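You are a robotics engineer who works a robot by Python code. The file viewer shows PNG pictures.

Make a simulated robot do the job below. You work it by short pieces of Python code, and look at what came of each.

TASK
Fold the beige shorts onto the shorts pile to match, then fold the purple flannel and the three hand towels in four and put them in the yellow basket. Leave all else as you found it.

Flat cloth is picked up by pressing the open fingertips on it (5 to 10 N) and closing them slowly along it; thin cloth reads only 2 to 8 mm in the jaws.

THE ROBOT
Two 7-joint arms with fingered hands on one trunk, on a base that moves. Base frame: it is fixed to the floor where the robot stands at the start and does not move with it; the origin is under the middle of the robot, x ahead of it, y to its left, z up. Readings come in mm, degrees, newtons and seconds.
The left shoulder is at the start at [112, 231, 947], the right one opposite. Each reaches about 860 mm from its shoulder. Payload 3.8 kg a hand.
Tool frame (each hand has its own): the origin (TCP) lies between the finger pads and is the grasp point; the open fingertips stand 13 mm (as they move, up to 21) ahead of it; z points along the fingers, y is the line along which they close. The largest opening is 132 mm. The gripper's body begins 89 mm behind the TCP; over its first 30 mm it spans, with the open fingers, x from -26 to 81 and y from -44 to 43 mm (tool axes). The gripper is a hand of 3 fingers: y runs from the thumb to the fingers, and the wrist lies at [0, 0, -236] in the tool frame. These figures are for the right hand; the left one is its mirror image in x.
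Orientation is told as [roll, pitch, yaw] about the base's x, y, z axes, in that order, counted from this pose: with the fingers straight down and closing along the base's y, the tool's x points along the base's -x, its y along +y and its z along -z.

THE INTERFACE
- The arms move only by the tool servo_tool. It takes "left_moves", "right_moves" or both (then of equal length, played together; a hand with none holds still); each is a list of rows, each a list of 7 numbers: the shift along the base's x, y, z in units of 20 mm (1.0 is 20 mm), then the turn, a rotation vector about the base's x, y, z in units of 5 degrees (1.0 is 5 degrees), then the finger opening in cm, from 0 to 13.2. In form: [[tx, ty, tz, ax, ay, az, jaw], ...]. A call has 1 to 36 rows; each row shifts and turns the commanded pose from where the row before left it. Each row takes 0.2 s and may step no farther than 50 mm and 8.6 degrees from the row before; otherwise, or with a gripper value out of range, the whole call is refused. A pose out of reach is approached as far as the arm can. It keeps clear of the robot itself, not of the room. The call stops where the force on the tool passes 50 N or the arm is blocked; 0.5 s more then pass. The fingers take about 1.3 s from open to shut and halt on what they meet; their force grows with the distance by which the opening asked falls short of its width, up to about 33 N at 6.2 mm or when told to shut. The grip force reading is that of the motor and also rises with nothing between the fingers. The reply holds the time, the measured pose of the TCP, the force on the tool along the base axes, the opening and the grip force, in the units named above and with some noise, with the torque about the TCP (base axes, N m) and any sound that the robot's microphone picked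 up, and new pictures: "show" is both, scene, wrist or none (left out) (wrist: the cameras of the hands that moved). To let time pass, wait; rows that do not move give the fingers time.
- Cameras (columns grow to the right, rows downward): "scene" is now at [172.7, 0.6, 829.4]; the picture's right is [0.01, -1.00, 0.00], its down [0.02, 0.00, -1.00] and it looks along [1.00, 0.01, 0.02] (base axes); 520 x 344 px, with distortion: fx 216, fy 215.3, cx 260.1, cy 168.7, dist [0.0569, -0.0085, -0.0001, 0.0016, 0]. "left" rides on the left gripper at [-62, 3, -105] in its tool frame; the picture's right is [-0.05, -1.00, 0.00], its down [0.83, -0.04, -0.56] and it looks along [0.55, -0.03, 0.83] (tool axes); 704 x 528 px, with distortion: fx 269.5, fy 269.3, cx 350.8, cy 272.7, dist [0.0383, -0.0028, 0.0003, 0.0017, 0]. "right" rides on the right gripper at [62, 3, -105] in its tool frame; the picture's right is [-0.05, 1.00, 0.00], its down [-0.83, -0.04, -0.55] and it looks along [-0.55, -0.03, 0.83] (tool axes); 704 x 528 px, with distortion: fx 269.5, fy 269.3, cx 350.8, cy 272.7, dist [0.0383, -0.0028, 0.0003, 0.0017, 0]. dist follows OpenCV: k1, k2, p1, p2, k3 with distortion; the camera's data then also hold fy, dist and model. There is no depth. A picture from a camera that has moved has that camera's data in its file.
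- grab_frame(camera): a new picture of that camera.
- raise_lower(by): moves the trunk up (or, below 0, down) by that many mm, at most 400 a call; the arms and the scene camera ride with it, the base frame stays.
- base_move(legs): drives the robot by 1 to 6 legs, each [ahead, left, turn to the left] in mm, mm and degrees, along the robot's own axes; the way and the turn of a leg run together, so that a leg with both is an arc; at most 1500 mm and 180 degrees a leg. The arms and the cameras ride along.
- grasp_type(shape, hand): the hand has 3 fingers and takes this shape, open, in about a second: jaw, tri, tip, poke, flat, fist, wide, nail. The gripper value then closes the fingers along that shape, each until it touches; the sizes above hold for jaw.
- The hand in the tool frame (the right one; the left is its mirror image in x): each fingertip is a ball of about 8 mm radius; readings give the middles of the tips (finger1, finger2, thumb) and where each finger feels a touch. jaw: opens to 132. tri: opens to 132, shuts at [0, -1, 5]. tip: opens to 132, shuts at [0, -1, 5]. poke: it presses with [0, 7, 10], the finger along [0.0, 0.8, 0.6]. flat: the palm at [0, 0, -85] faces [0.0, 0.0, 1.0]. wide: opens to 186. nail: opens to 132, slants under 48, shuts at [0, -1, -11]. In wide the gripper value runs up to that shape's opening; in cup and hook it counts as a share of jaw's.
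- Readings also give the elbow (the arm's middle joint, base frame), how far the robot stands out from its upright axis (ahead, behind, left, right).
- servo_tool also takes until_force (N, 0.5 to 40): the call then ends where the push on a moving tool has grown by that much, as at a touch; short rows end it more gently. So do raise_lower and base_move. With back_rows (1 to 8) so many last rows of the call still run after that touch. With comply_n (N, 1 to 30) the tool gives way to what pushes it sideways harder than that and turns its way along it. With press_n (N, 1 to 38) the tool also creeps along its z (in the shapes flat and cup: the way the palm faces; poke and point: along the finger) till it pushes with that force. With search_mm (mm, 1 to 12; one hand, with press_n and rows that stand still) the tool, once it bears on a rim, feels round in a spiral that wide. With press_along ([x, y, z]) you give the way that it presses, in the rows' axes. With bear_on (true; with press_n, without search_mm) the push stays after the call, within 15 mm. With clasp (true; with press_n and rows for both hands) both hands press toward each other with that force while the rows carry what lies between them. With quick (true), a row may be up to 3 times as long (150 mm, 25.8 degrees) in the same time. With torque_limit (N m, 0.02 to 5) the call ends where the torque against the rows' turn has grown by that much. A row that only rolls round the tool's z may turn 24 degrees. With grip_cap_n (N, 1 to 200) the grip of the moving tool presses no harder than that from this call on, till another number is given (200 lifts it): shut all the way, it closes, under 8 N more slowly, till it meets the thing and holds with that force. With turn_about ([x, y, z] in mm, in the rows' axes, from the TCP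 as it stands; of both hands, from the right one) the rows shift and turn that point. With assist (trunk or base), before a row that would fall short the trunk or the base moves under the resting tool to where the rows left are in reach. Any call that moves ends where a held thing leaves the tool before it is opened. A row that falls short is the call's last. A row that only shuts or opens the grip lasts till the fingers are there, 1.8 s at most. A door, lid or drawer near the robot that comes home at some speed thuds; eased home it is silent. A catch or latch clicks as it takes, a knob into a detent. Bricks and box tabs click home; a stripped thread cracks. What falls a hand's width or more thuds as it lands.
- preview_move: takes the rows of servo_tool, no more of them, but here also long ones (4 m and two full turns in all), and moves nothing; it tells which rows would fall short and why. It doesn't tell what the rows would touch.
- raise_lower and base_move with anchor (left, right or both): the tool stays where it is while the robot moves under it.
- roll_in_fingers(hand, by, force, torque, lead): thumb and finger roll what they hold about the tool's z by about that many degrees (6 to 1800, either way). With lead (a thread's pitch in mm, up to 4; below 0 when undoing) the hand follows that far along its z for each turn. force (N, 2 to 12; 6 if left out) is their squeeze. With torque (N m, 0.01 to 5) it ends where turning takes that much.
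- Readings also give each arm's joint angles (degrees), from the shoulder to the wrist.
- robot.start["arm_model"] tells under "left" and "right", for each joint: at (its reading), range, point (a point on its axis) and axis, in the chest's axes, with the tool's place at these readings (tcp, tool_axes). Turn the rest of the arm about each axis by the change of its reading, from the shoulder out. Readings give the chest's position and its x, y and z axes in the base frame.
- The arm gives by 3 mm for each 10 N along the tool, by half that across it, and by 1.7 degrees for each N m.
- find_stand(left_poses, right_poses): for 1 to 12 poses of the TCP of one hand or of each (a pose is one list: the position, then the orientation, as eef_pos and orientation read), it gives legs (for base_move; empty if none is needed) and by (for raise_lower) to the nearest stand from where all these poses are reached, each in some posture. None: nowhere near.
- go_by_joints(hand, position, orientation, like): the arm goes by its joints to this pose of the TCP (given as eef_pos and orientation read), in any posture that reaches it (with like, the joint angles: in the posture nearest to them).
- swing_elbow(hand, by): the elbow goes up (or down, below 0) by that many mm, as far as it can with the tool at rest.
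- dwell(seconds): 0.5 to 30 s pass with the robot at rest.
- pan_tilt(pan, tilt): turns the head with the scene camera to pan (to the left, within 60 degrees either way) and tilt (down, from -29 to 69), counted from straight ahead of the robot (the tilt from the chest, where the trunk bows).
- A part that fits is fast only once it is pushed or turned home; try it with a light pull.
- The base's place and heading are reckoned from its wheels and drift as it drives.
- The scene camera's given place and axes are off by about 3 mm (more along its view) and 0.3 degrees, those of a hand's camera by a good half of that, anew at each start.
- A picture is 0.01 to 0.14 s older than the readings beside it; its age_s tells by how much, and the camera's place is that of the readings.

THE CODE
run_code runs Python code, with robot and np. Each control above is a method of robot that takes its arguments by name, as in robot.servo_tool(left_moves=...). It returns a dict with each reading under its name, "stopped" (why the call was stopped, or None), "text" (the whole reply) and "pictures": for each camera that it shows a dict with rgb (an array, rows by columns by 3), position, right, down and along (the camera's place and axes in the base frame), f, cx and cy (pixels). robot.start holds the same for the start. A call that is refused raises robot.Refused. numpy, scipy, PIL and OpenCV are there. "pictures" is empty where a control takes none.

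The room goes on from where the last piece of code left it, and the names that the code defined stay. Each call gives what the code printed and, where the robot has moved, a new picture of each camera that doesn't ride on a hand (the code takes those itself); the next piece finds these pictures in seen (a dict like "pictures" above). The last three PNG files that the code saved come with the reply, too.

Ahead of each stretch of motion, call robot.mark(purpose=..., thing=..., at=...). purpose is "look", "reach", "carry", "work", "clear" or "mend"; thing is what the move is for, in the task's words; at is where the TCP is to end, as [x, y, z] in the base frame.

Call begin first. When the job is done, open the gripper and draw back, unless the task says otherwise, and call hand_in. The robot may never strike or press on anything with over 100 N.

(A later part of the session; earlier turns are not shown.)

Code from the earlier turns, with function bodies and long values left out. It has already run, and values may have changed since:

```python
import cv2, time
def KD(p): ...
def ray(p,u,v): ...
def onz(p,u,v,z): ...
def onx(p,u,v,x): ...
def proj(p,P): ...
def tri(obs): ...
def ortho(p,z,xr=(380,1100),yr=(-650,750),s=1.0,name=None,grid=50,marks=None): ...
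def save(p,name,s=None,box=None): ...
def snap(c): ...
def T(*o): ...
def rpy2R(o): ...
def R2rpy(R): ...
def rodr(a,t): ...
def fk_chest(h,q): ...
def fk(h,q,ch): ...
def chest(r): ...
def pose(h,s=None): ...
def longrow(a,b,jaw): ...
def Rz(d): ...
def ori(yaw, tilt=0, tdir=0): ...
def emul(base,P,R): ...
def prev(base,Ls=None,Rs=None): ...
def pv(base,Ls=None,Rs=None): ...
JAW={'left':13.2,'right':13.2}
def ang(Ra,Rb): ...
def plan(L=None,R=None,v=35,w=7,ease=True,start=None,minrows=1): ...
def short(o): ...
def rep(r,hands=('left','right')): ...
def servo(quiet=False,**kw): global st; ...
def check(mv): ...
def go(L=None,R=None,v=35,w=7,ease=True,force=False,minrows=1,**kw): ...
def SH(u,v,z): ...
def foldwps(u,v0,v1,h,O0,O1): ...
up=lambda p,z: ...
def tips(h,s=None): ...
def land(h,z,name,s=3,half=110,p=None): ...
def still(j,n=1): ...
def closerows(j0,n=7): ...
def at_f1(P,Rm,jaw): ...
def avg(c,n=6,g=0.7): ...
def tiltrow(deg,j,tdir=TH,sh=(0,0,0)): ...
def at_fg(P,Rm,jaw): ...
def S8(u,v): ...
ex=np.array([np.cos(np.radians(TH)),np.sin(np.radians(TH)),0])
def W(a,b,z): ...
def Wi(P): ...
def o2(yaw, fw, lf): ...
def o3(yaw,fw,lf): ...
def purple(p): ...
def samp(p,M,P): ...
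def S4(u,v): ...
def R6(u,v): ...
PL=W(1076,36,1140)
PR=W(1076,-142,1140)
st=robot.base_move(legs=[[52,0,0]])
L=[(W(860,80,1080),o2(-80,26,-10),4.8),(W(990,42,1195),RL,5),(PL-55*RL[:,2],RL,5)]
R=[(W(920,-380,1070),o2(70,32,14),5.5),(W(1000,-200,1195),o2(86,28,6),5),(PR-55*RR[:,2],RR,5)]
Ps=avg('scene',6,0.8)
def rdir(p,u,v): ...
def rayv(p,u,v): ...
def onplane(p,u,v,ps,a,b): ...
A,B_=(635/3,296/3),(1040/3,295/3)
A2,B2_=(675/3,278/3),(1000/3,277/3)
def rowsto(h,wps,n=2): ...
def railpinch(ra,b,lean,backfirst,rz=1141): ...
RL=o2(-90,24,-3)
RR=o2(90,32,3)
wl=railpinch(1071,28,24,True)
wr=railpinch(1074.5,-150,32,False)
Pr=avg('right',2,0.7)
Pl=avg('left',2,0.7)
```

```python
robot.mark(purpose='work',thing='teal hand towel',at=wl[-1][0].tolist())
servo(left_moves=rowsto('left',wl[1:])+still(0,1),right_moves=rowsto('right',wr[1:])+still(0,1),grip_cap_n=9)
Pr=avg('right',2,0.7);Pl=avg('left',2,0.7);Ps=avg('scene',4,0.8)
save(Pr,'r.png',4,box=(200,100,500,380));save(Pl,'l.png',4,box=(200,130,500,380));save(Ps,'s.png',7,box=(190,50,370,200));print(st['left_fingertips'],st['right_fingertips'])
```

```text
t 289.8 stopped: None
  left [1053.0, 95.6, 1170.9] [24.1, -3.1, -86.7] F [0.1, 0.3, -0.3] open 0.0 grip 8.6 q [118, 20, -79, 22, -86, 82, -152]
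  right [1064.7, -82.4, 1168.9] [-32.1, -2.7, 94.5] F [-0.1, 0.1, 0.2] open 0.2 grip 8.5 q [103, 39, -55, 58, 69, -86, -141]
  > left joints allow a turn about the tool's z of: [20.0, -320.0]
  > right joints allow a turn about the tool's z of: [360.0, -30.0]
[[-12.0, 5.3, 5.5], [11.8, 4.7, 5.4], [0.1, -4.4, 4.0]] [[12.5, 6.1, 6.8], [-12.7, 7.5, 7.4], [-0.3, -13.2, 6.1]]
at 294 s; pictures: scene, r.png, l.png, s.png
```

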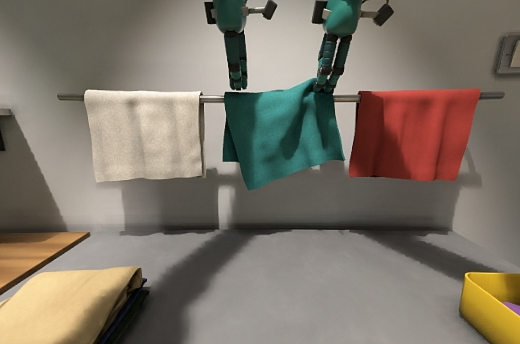

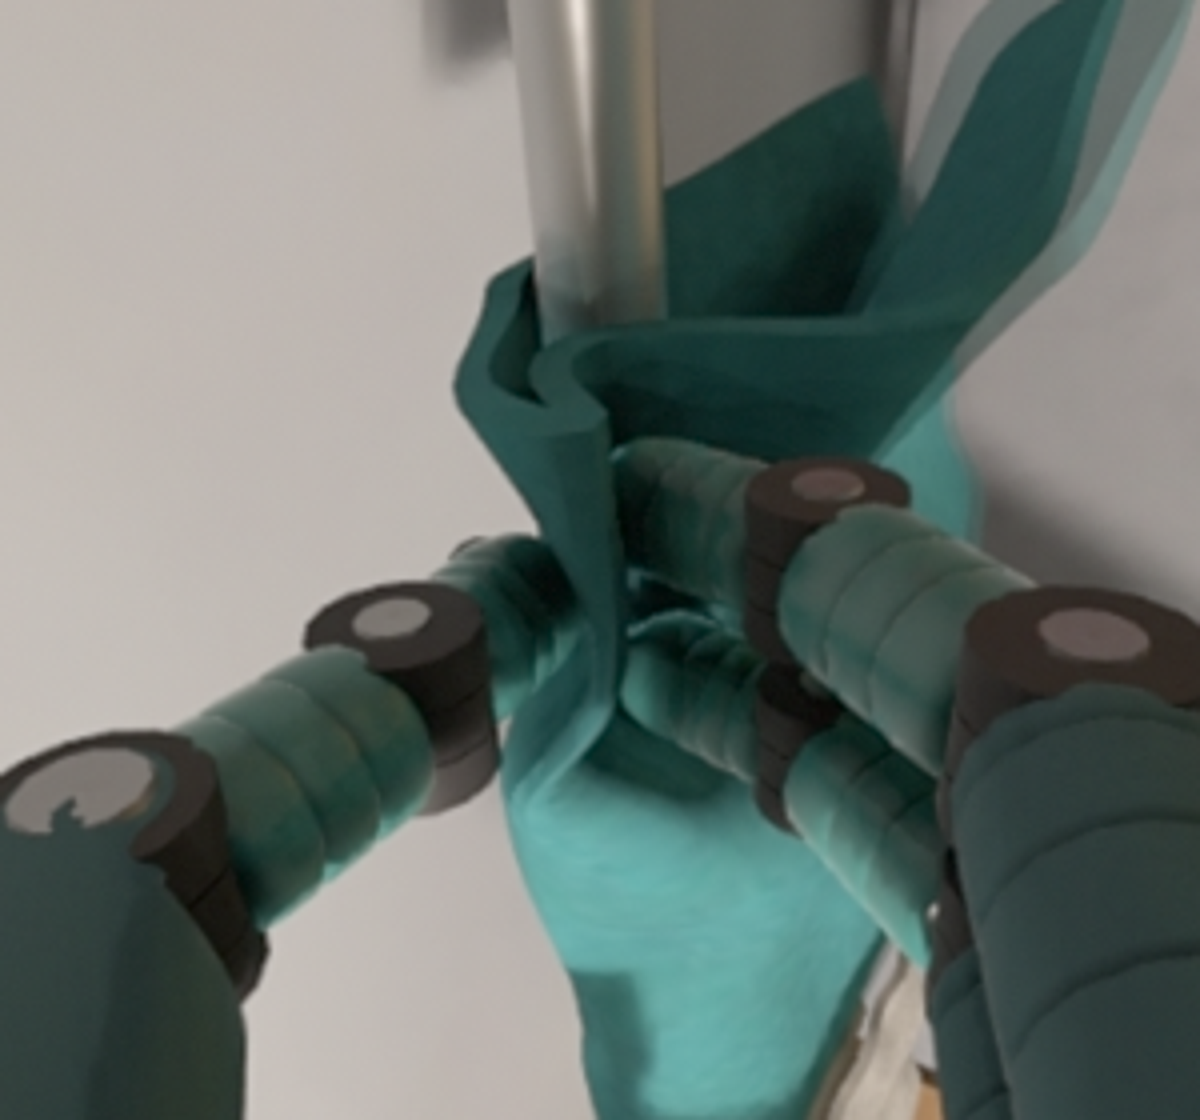

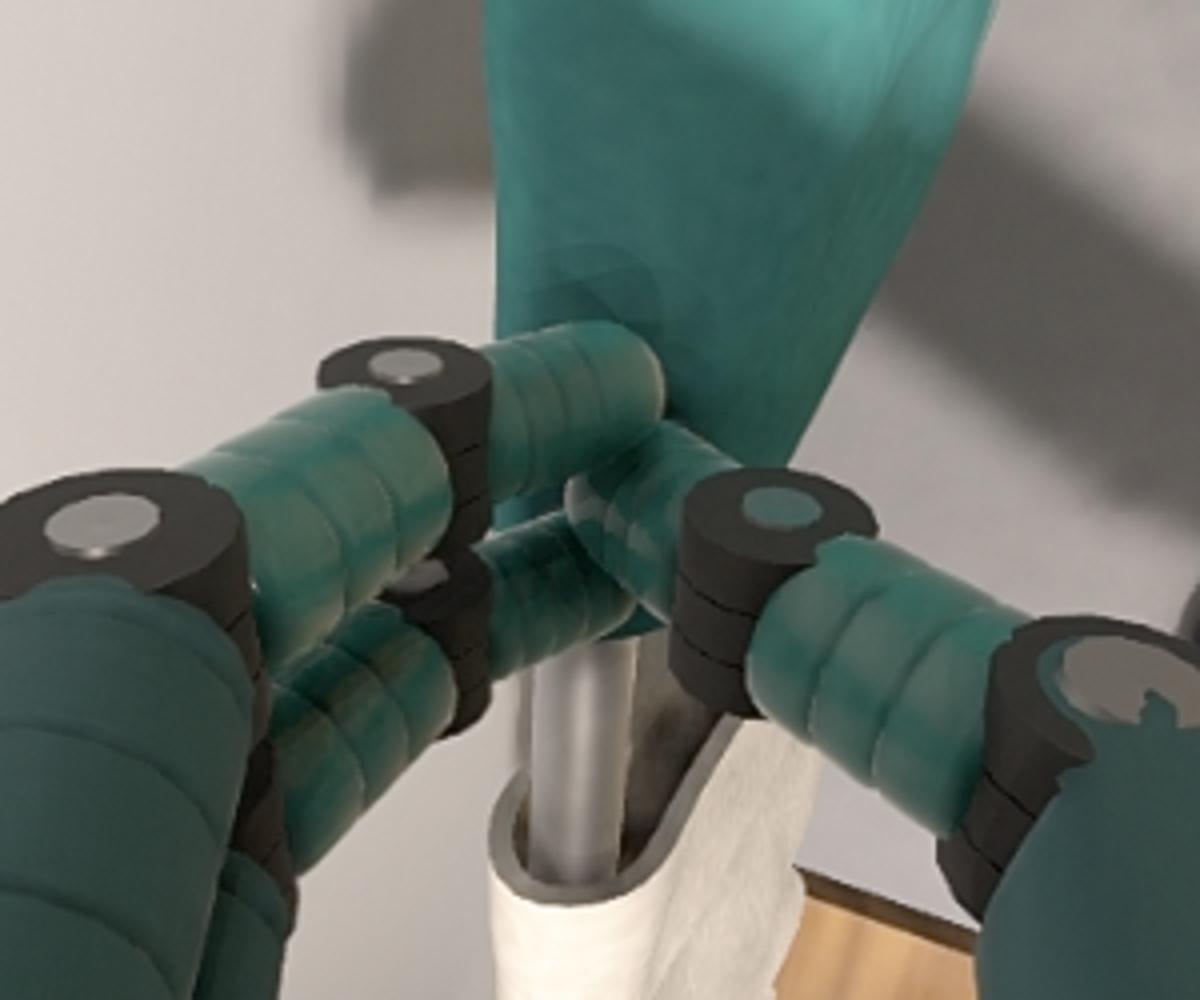

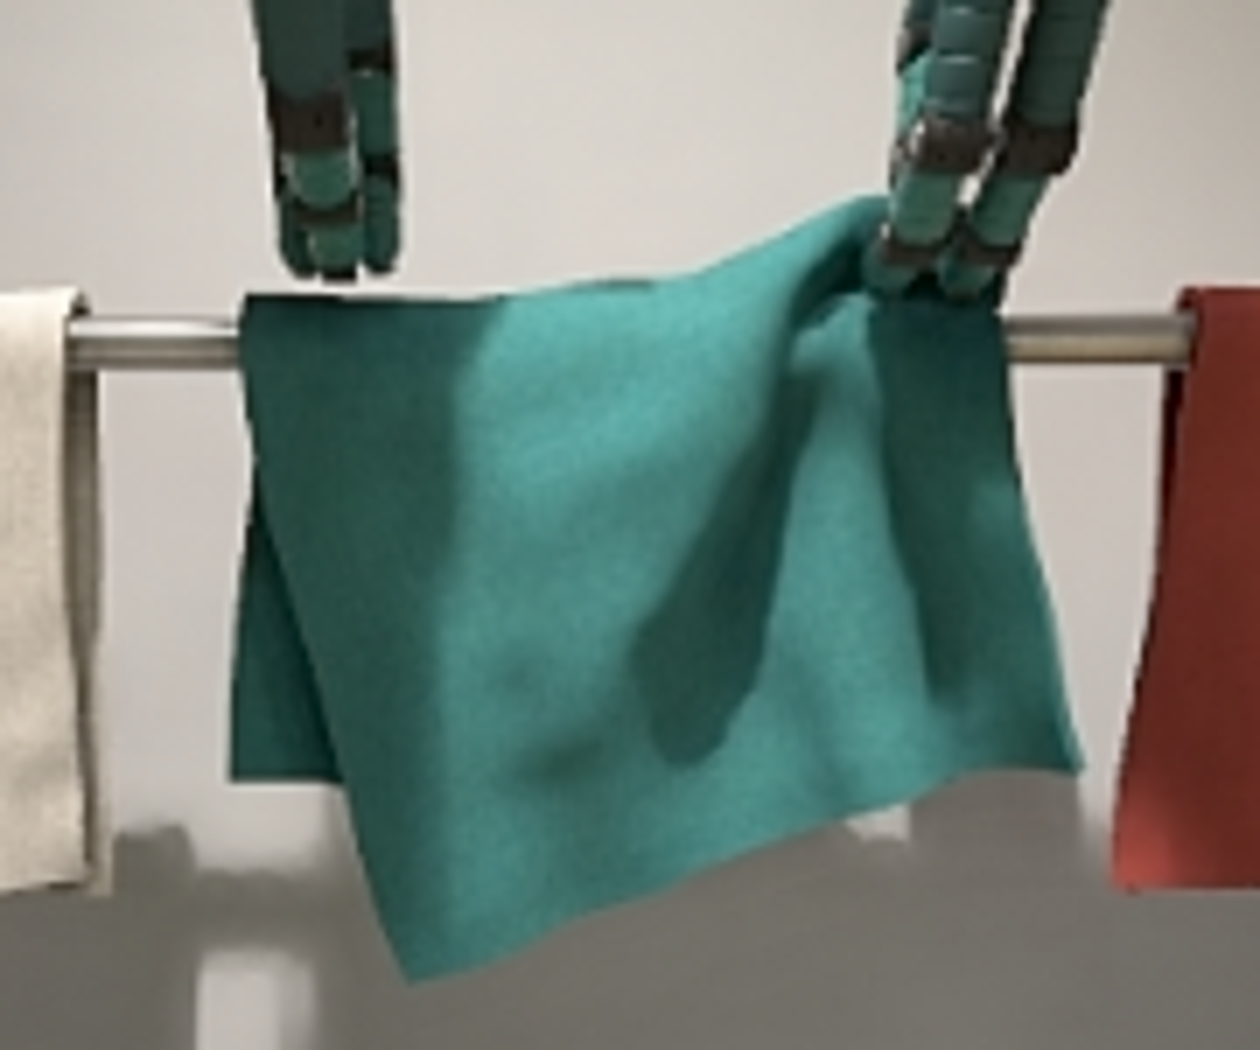

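```python
Pl=avg('left',3,0.7);Ps=avg('scene',6,0.8);Pr=avg('right',3,0.7)
def ona(p,u,v,a):
    o=np.array(p['position']);d=rayv(p,u,v);return Wi(o+d*(a-np.dot(o,ex))/np.dot(d,ex))
top=ona(Ps,190+243/7,50+298/7,1071);print(top)
for nm,(u,v),As in [('front',(410,985),(1040,1060)),('back',(232,780),(1075,1090))]:
    for a in As:
        P=ona(Ps,190+u/7,50+v/7,a);print(nm,P,np.linalg.norm(P-top))
save(Pl,'l.png',2);save(Pr,'r.png',2);save(Ps,'s.png',7,box=(190,50,370,200))
```

```text
[1071.    57.7 1154.3]
front [1040.     5.9  936.7] 225.8185111987057
front [1060.     7.   930.3] 229.92931522535355
back [1075.    67.9  998.8] 155.88550285385745
back [1090.    70.5  996.2] 159.75121282794686
at 302 s; pictures: l.png, r.png, s.png
```

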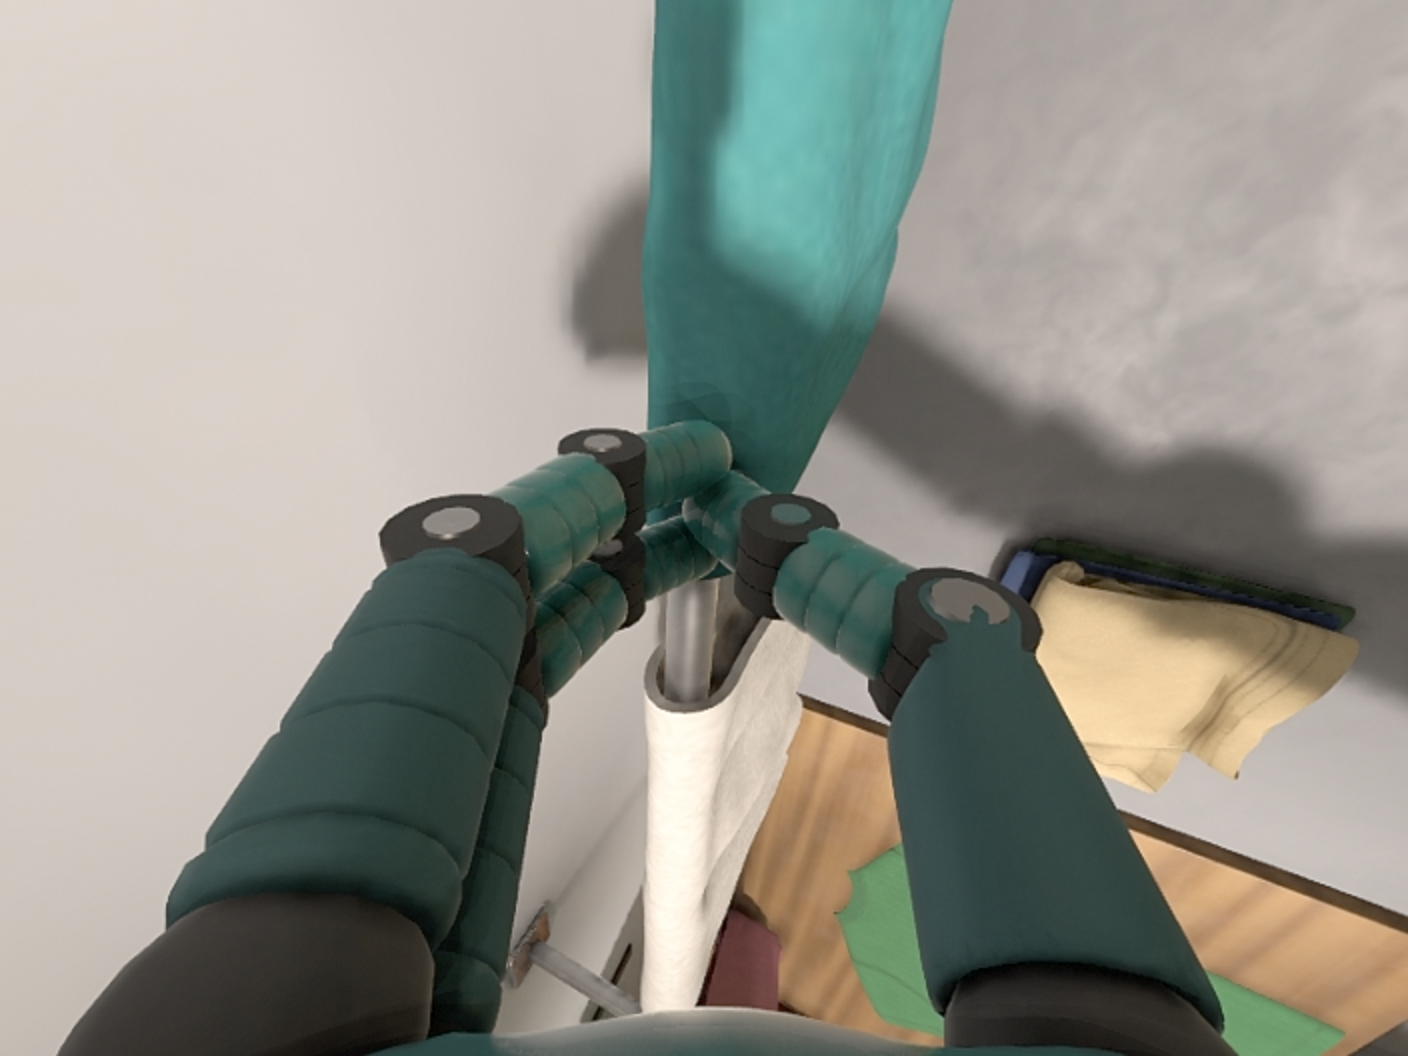

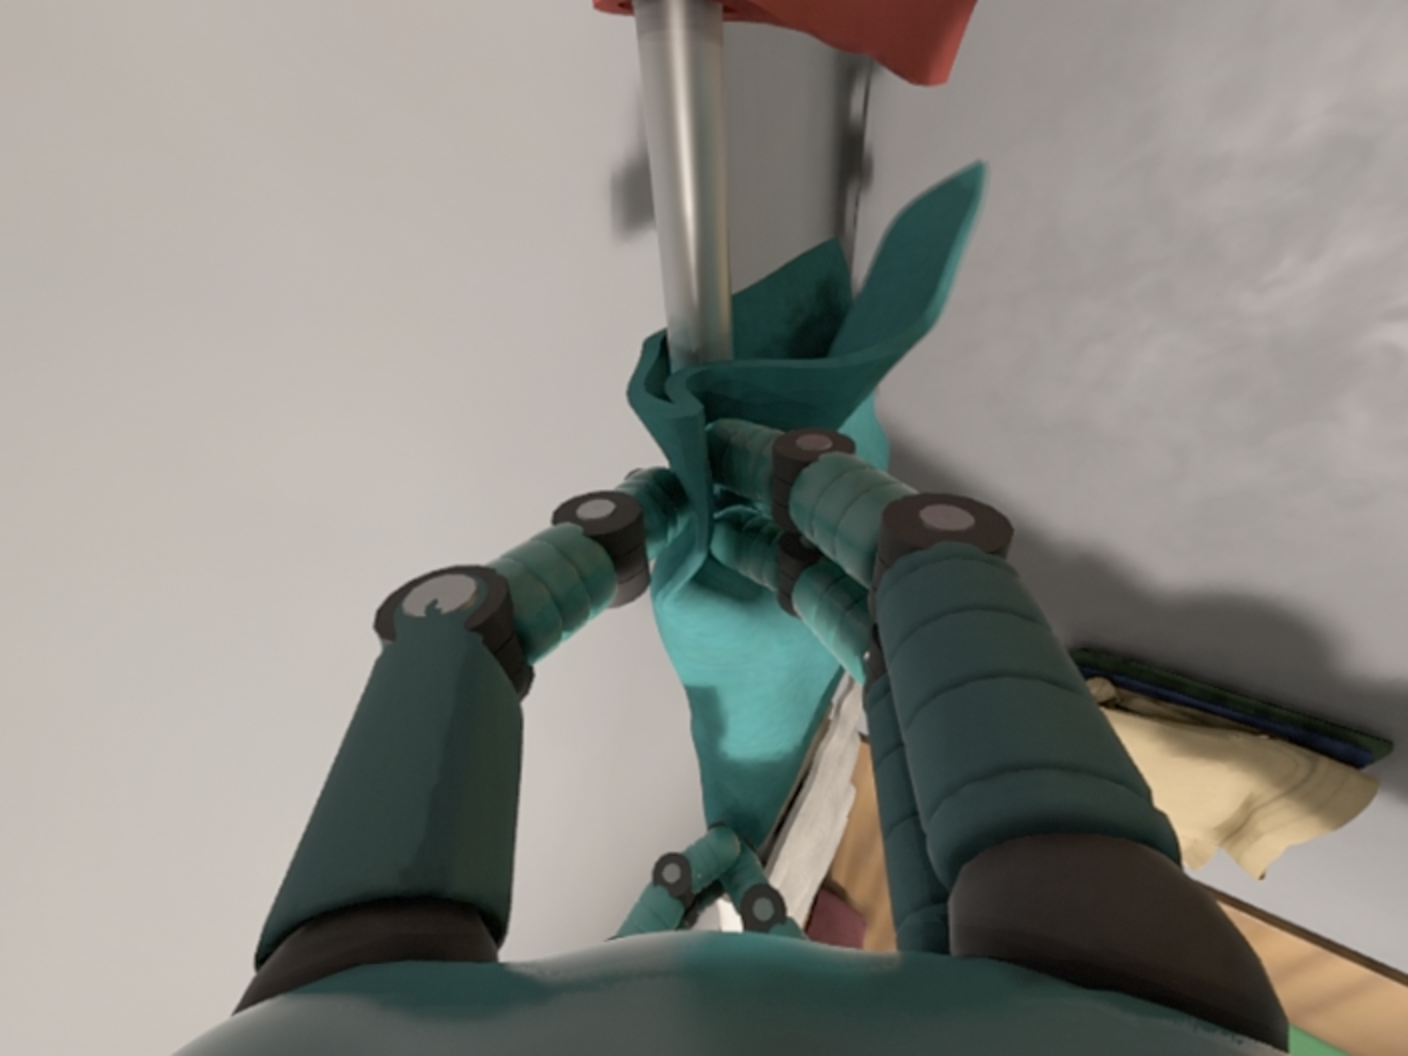

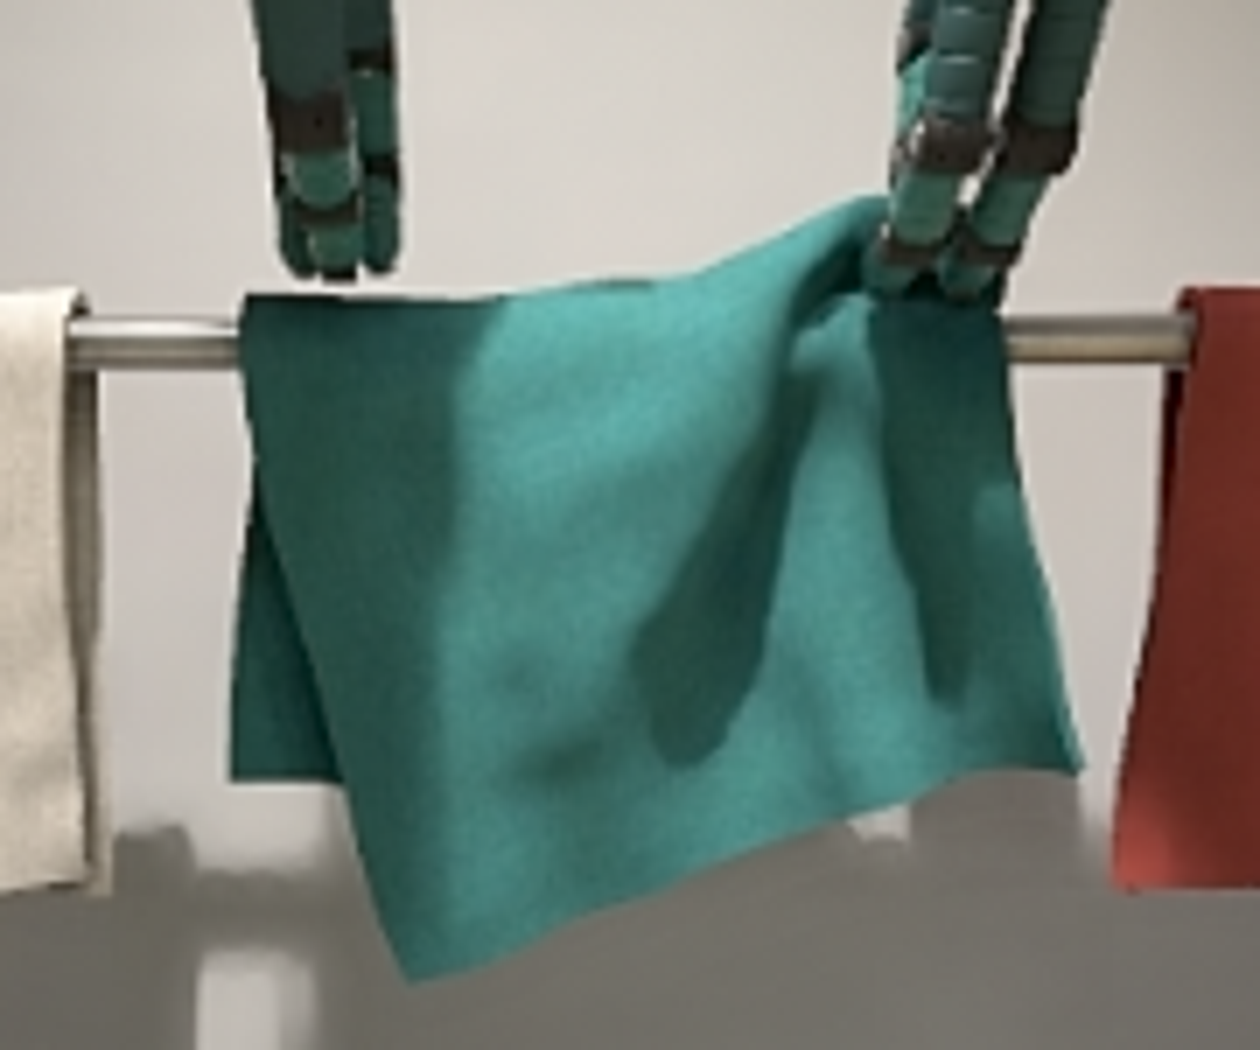

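```python
lean=24;s,c=np.sin(np.radians(lean)),np.cos(np.radians(lean));yv=np.array([c,s]);zv=np.array([s,-c]);r0=np.array([1071,1141.])
def th(phi,rad,o): 
    p=r0+rad*np.array([-np.sin(np.radians(phi)),np.cos(np.radians(phi))])+(o*5+8.5)*yv-4*zv;return (W(p[0],28,p[1]),None,o)
e=r0-4.5*zv
wps=[(W(e[0]-6,28,e[1]+16),None,4.2),th(108,27,4.2),th(110,18.8,4.2),th(88,18.5,4.2),th(66,18.5,4.2),th(45,18.5,4.2),th(25,18.5,4.2),th(28,28,4.2),th(70,30,4.6),(W(e[0],28,e[1]),None,5)]
print([Wi(w[0]) for w in wps])
robot.mark(purpose='mend',thing='teal hand towel',at=wps[-1][0].tolist())
servo(left_moves=rowsto('left',wps))
Ps=avg('scene',4,0.8);Pl=avg('left',2,0.7);save(Ps,'s.png',7,box=(190,50,370,200));save(Pl,'l.png',4,box=(200,130,500,380))
```

```text
[array([1063.2,   28. , 1161.1]), array([1070.6,   28. , 1148.3]), array([1078.7,   28. , 1150.2]), array([1077.8,   28. , 1157.3]), array([1079.4,   28. , 1164.2]), array([1083.2,   28. , 1169.7]), array([1088.5,   28. , 1173.4]), array([1083.2,   28. , 1181.4]), array([1070. ,   28. , 1167.7]), array([1069.2,   28. , 1145.1])]
t 304.0 stopped: None
  left [1062.8, 97.3, 1152.8] [24.2, -3.1, -86.7] F [0.2, 0.9, 0.4] open 41.3 grip 0.0 q [118, 12, -80, 6, -84, 81, -160]
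  > left hand out of reach, approached as far as the arm can: row 4 (row 4: the arm is stretched; short by 6.0 mm and 0.0 degrees)
  > left joints allow a turn about the tool's z of: [20.0, -330.0]
at 305 s; pictures: scene, s.png, l.png
```

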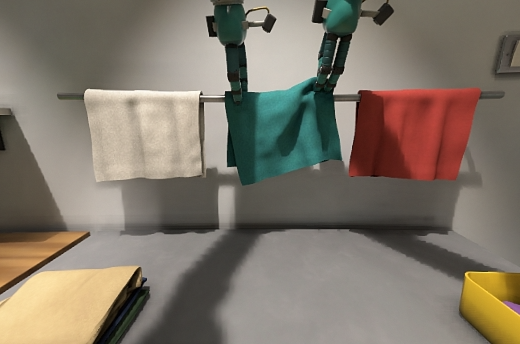

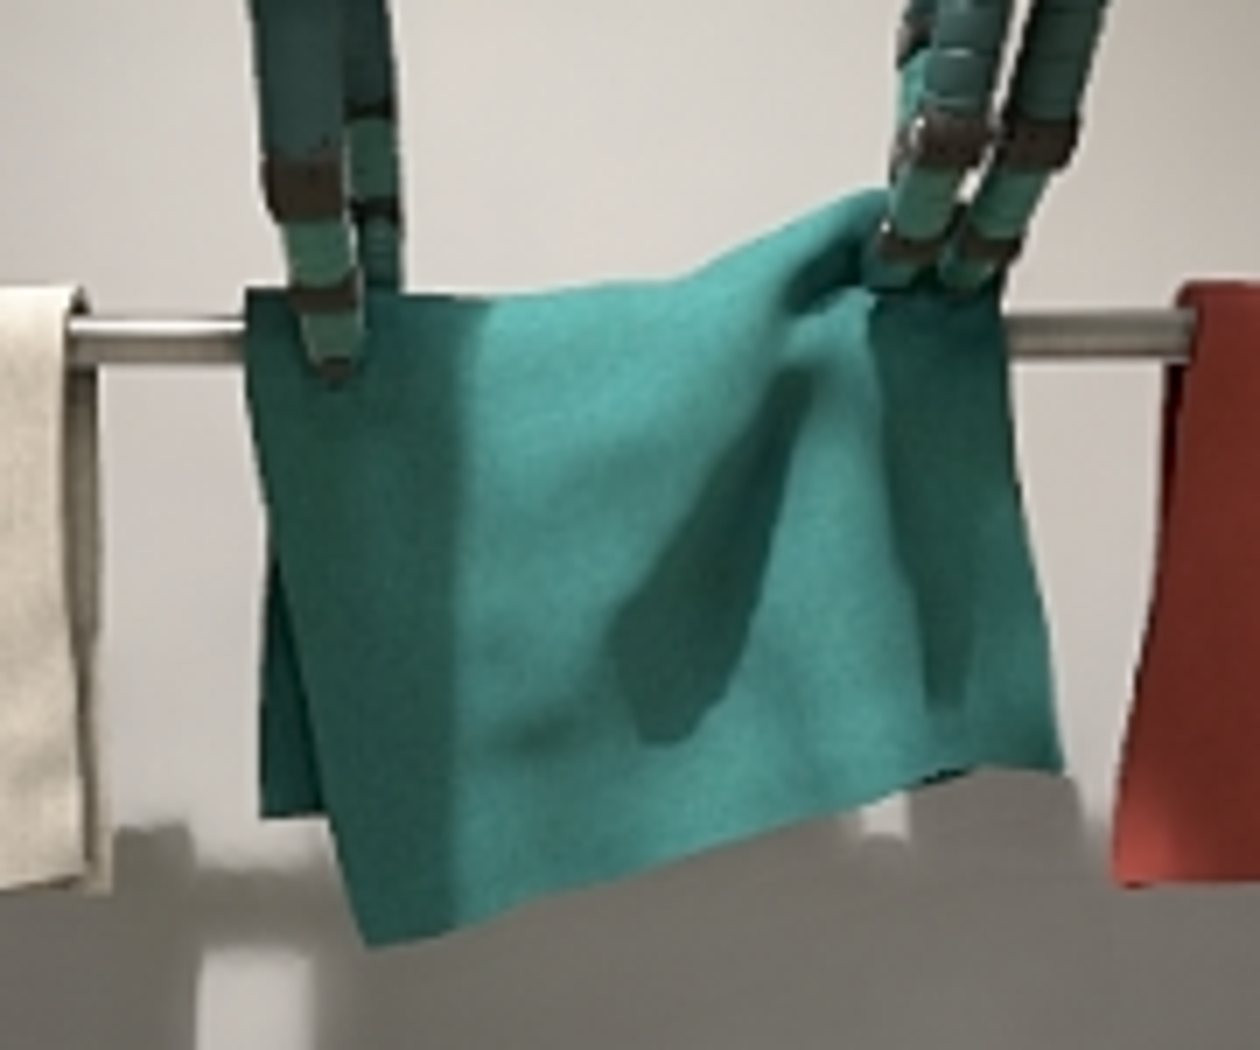

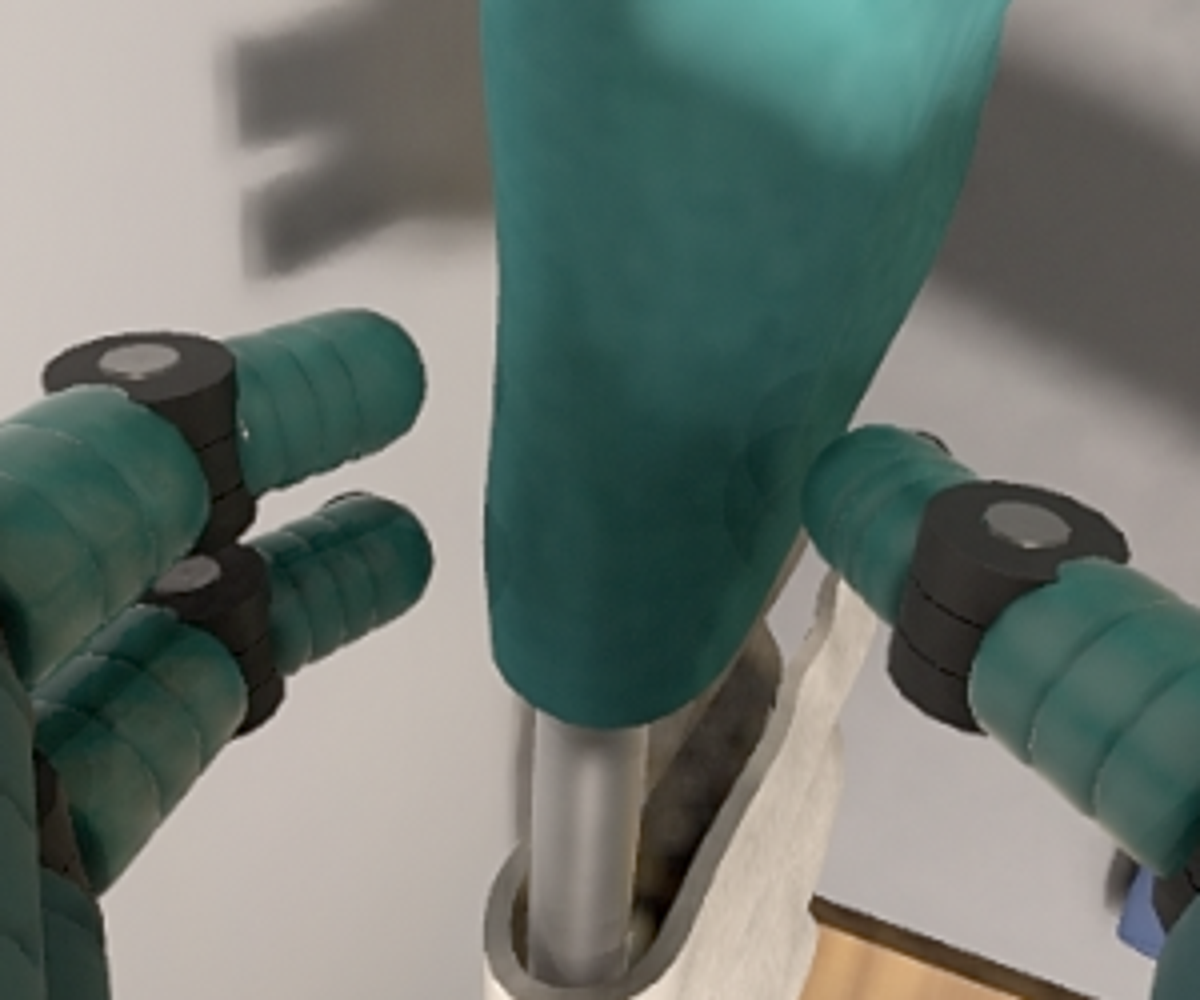

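```python
lean=36;s,c=np.sin(np.radians(lean)),np.cos(np.radians(lean));yv=np.array([c,s]);zv=np.array([s,-c]);RL=o2(-90,36,-3)
e=r0-4.5*zv
w0=th(115,26,4.2)
wps=[(w0[0],RL,4.2),th(116,18.8,4.2),th(95,18.5,4.2),th(74,18.5,4.2),th(78,28,4.2),(W(e[0],28,e[1]),None,4.6)]
print([Wi(w[0]) for w in wps]);rows=rowsto('left',wps);print(check({'left_moves':rows}))
if 'every row' in check({'left_moves':rows}):
    servo(left_moves=rows)
    Ps=avg('scene',4,0.8);Pl=avg('left',2,0.7);save(Ps,'s.png',7,box=(190,50,370,200));save(Pl,'l.png',4,box=(200,130,500,380))
```

```text
[array([1069. ,   28. , 1150.6]), array([1075.6,   28. , 1153.3]), array([1074.1,   28. , 1160. ]), array([1074.7,   28. , 1166.7]), array([1065.1,   28. , 1167.4]), array([1068.4,   28. , 1144.6])]
every row is in reach
t 307.8 stopped: None
  left [1061.6, 97.8, 1145.5] [36.3, -2.5, -87.4] F [-0.1, 0.4, -0.7] open 45.8 grip 0.1 q [114, 33, -84, 56, -96, 68, -130]
  > left joints allow a turn about the tool's z of: [40.0, -300.0]
at 309 s; pictures: scene, s.png, l.png
```

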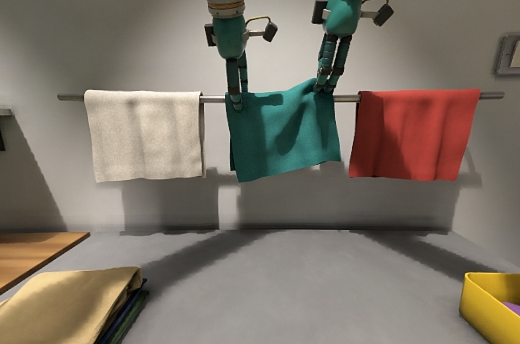

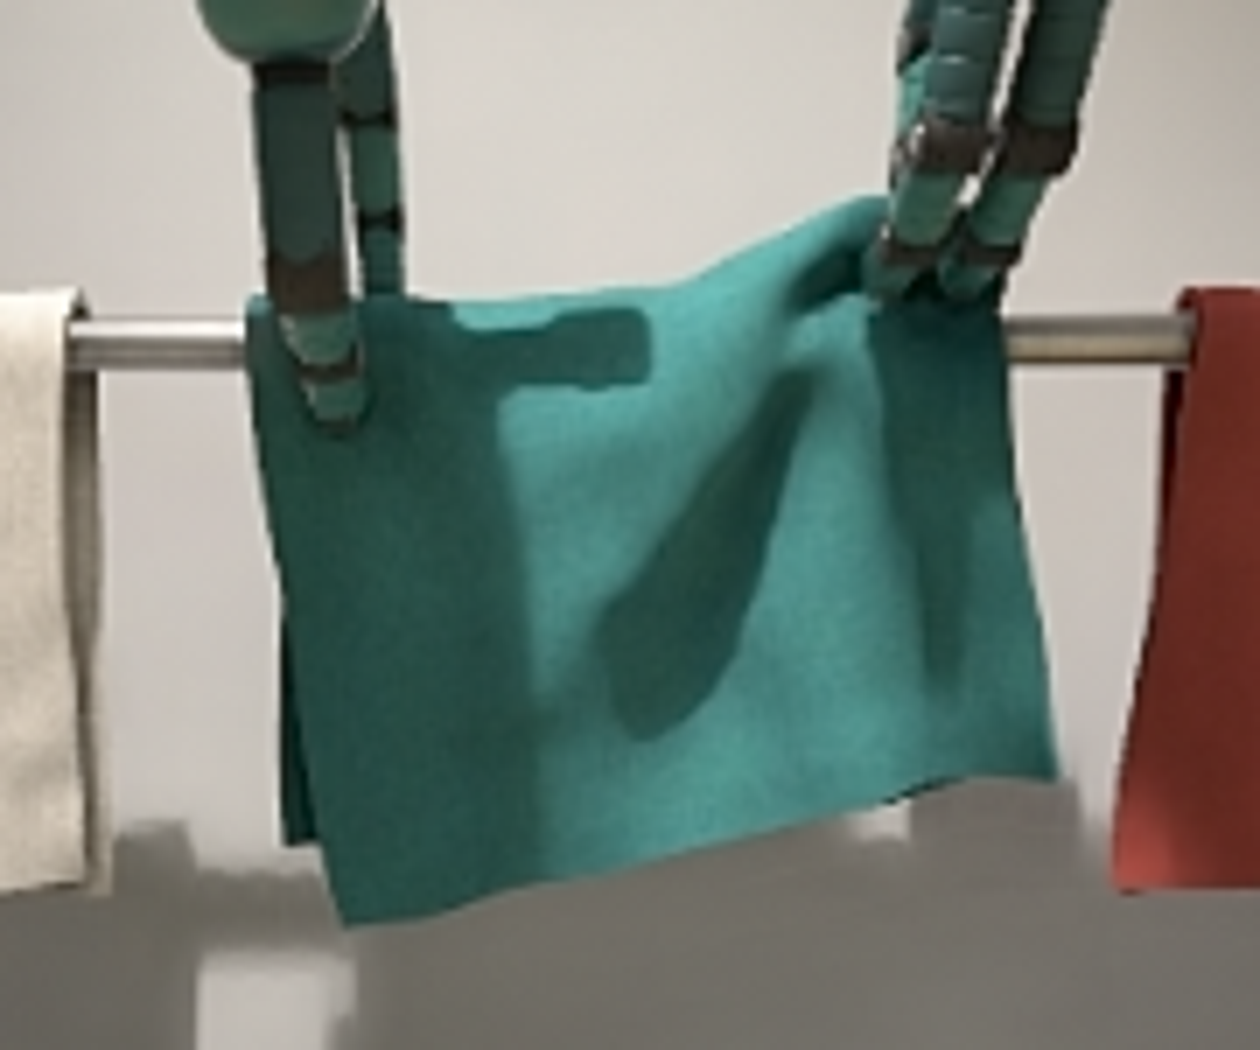

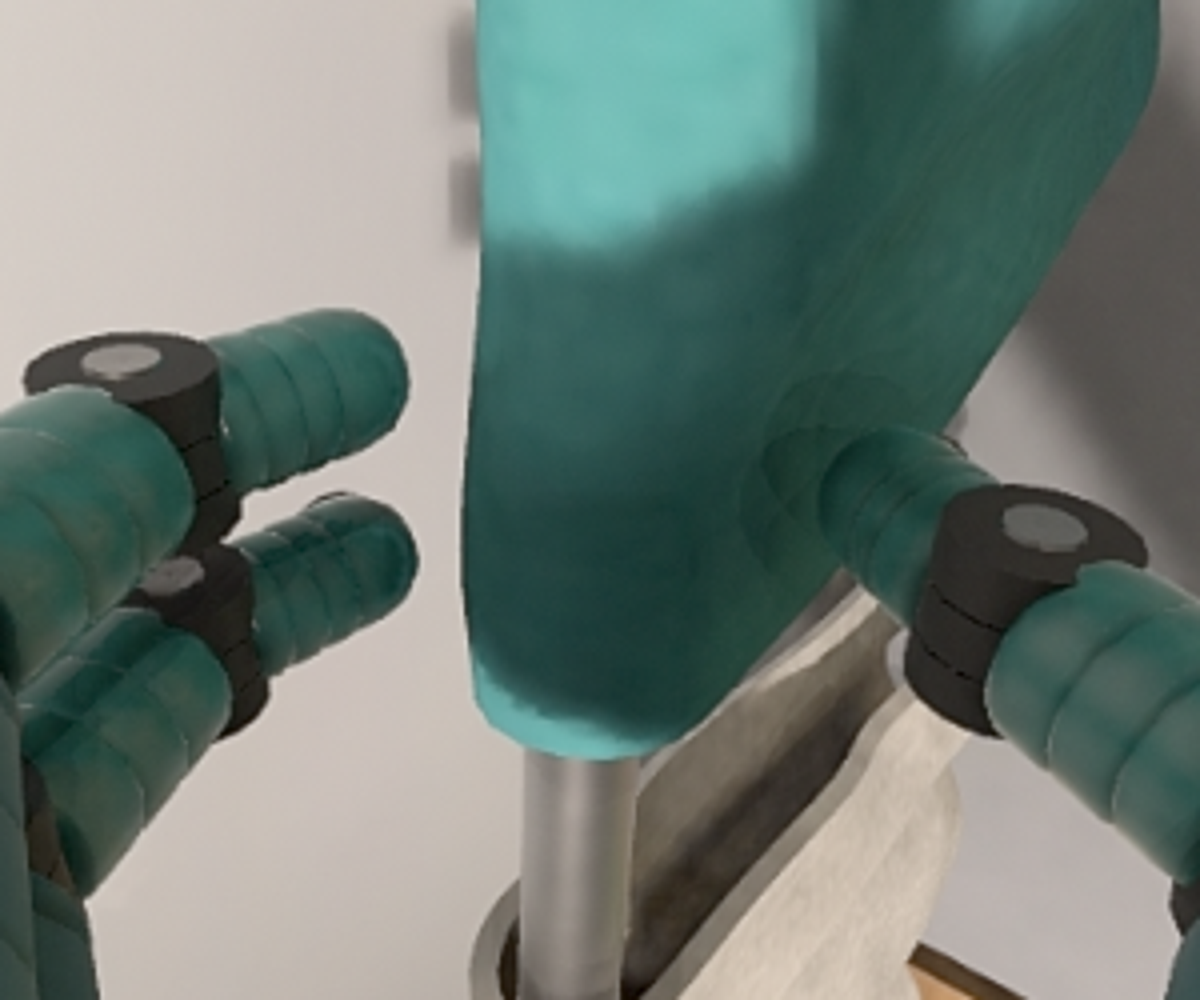

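```python
e=r0-4.0*zv+1.5*yv
robot.mark(purpose='work',thing='teal hand towel',at=W(e[0]-28*zv[0],28,e[1]-28*zv[1]).tolist())
f=lambda d,o:(W(e[0]-d*zv[0],28,e[1]-d*zv[1]),None,o)
rows=rowsto('left',[f(0,3.2),f(0,1.6),f(0,0.8),f(4,0),f(14,0),f(28,0)])+still(0,1)
servo(left_moves=rows,grip_cap_n=9)
Ps=avg('scene',3,0.8);Pl=avg('left',2,0.7);save(Ps,'s.png',7,box=(190,50,370,200));save(Pl,'l.png',4,box=(200,130,500,380));print(st['left_fingertips'])
```

```text
t 313.0 stopped: None
  left [1051.0, 93.8, 1167.8] [36.3, -2.5, -87.3] F [0.7, 0.1, 0.3] open 11.8 grip 9.2 q [116, 35, -83, 58, -95, 70, -130]
  > left joints allow a turn about the tool's z of: [40.0, -300.0]
[[-12.2, 10.5, 4.0], [11.5, 8.2, 3.6], [-0.2, -10.8, 1.9]]
at 315 s; pictures: scene, s.png, l.png
```

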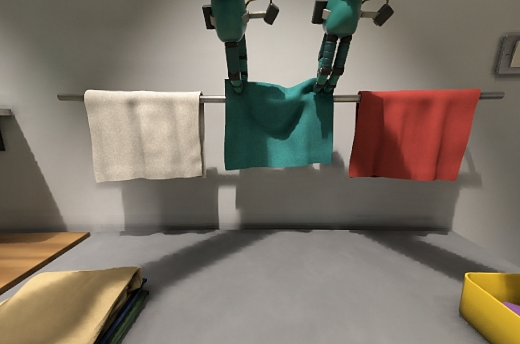

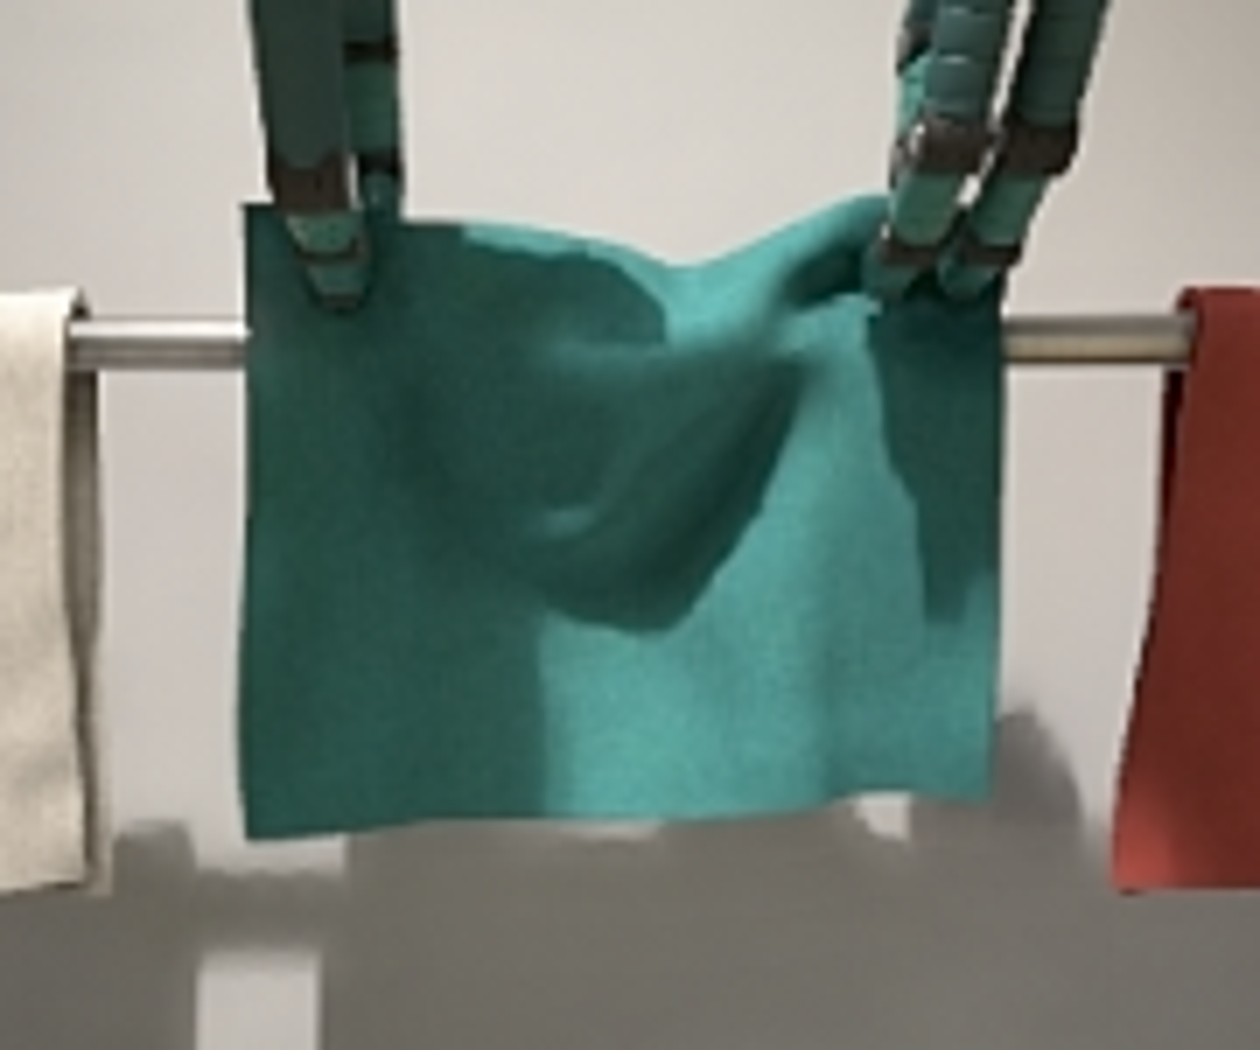

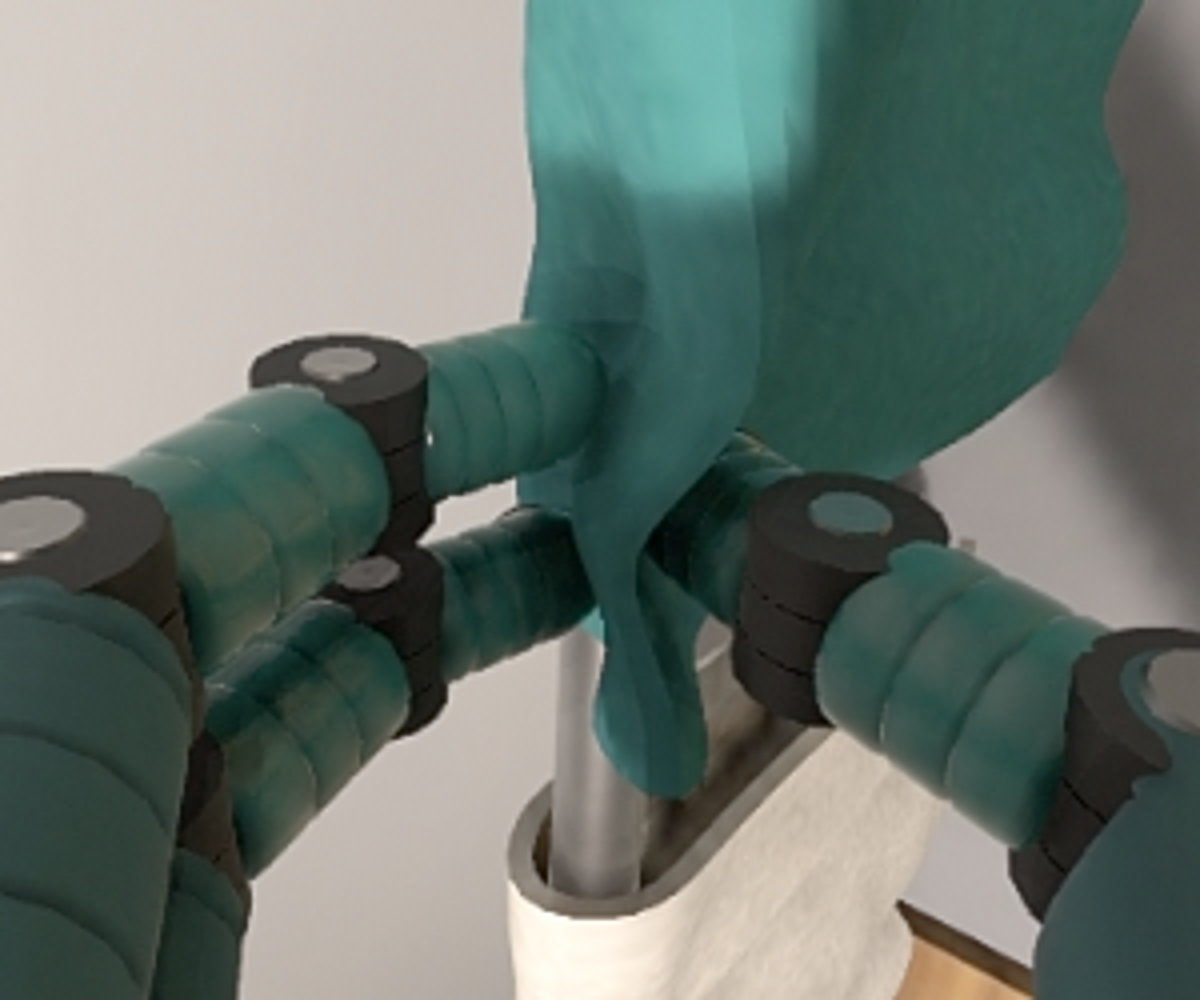

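```python
def seqs(bc=-175,a0=570):
    Ls=[];Rs=[]
    def add(l,r): Ls.append(l);Rs.append(r)
    add((W(a0+215,bc+93,1030),o2(-90,30,-3)),(W(a0+215,bc-93,1030),o2(90,30,3)))
    add((W(a0+20,bc+93,808),o2(-90,38,-3)),(W(a0+20,bc-93,808),o2(90,38,3)))
    add((W(a0+70,bc+130,880),o2(-50,20,-3)),(W(a0,bc-30,880),o2(50,20,3)))
    e=bc+120-10
    add((W(a0+170,e,800),o2(0,0,0)),(W(a0+30,e,800),o2(0,0,0)))
    add((W(a0+160,e-120,1000),o2(0,12,-15)),(W(a0+20,e-120,1000),o2(0,20,0)))
    add((W(708,-400,1080),o2(0,15,-25)),(W(568,-400,1080),o2(0,30,0)))
    add((W(708,-430,990),o2(0,8,-15)),(W(568,-430,990),o2(0,15,0)))
    add((W(708,-530,885),o2(0,0,-10)),(W(568,-530,885),o2(0,5,-10)))
    add((W(708,-430,810),o2(0,0,-25)),(W(568,-430,810),o2(0,3,-25)))
    return Ls,Rs
Ls,Rs=seqs()
for a in (170,210,250):
    for b in (-200,-260,-320):
        B=W(a,b,0);print(a,b,pv((B[0],B[1],3.8),Ls,Rs)[:420])
```

```text
170 -200 left hand would fall short: row 8, 9 (row 8: the arm is stretched; short by 141.0 mm and 9.0 degrees; the last pose is in reach with the trunk moved by -50.0 mm; with assist the robot looks for a place from which the rows are in reach)
170 -260 left hand would fall short: row 8, 9 (row 8: the arm is stretched; short by 87.0 mm and 6.0 degrees; another posture of the arm reaches the last pose; with assist the robot looks for a place from which the rows are in reach)
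170 -320 left hand would fall short: row 8 (row 8: the arm is stretched; short by 36.0 mm and 2.0 degrees; another posture of the arm reaches the last pose; with assist the robot looks for a place from which the rows are in reach) | right hand would fall short: row 4, 5 (row 4: the arm would meet the robot's body; short by 43.0 mm and 14.0 degrees; another posture of the arm reaches the last pose; with assist the robot looks 
210 -200 left hand would fall short: row 8, 9 (row 8: the arm is stretched; short by 101.0 mm and 6.0 degrees; another posture of the arm reaches the last pose; with assist the robot looks for a place from which the rows are in reach) | right hand would fall short: row 6, 7 (row 6: joint 4, 6 at its end (1 is at the shoulder); short by 46.0 mm and 2.0 degrees; another posture of the arm reaches the last pose; with assist the 
210 -260 left hand would fall short: row 2, 8, 9 (row 2: joint 5 at its end (1 is at the shoulder); short by 14.0 mm and 1.0 degrees; another posture of the arm reaches the last pose; with assist the robot looks for a place from which the rows are in reach)
210 -320 left hand would fall short: row 2 (row 2: joint 5 at its end (1 is at the shoulder); short by 9.0 mm and 0.0 degrees; another posture of the arm reaches the last pose; with assist the robot looks for a place from which the rows are in reach) | right hand would fall short: row 4 (row 4: the arm would meet the robot's body; short by 24.0 mm and 8.0 degrees; another posture of the arm reaches the last pose; with assist 
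250 -200 left hand would fall short: row 8, 9 (row 8: joint 2 at its end (1 is at the shoulder); short by 65.0 mm and 4.0 degrees; another posture of the arm reaches the last pose; with assist the robot looks for a place from which the rows are in reach) | right hand would fall short: row 3, 4, 5, 6, 7, 8 (row 3: the arm would meet the robot's body; short by 61.0 mm and 28.0 degrees; another posture of the arm reaches the las
250 -260 left hand would fall short: row 2, 3, 8 (row 2: joint 4, 5 at its end (1 is at the shoulder); short by 38.0 mm and 1.0 degrees; another posture of the arm reaches the last pose; with assist the robot looks for a place from which the rows are in reach) | right hand would fall short: row 3, 4, 6, 7, 8, 9 (row 3: the arm would meet the robot's body; short by 68.0 mm and 30.0 degrees; another posture of the arm reaches t
250 -320 left hand would fall short: row 2 (row 2: joint 4, 5 at its end (1 is at the shoulder); short by 32.0 mm and 1.0 degrees; another posture of the arm reaches the last pose; with assist the robot looks for a place from which the rows are in reach) | right hand would fall short: row 4, 6 (row 4: the arm would meet the robot's body; short by 12.0 mm and 4.0 degrees; another posture of the arm reaches the last pose; with
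at 315 s; pictures: scene
```

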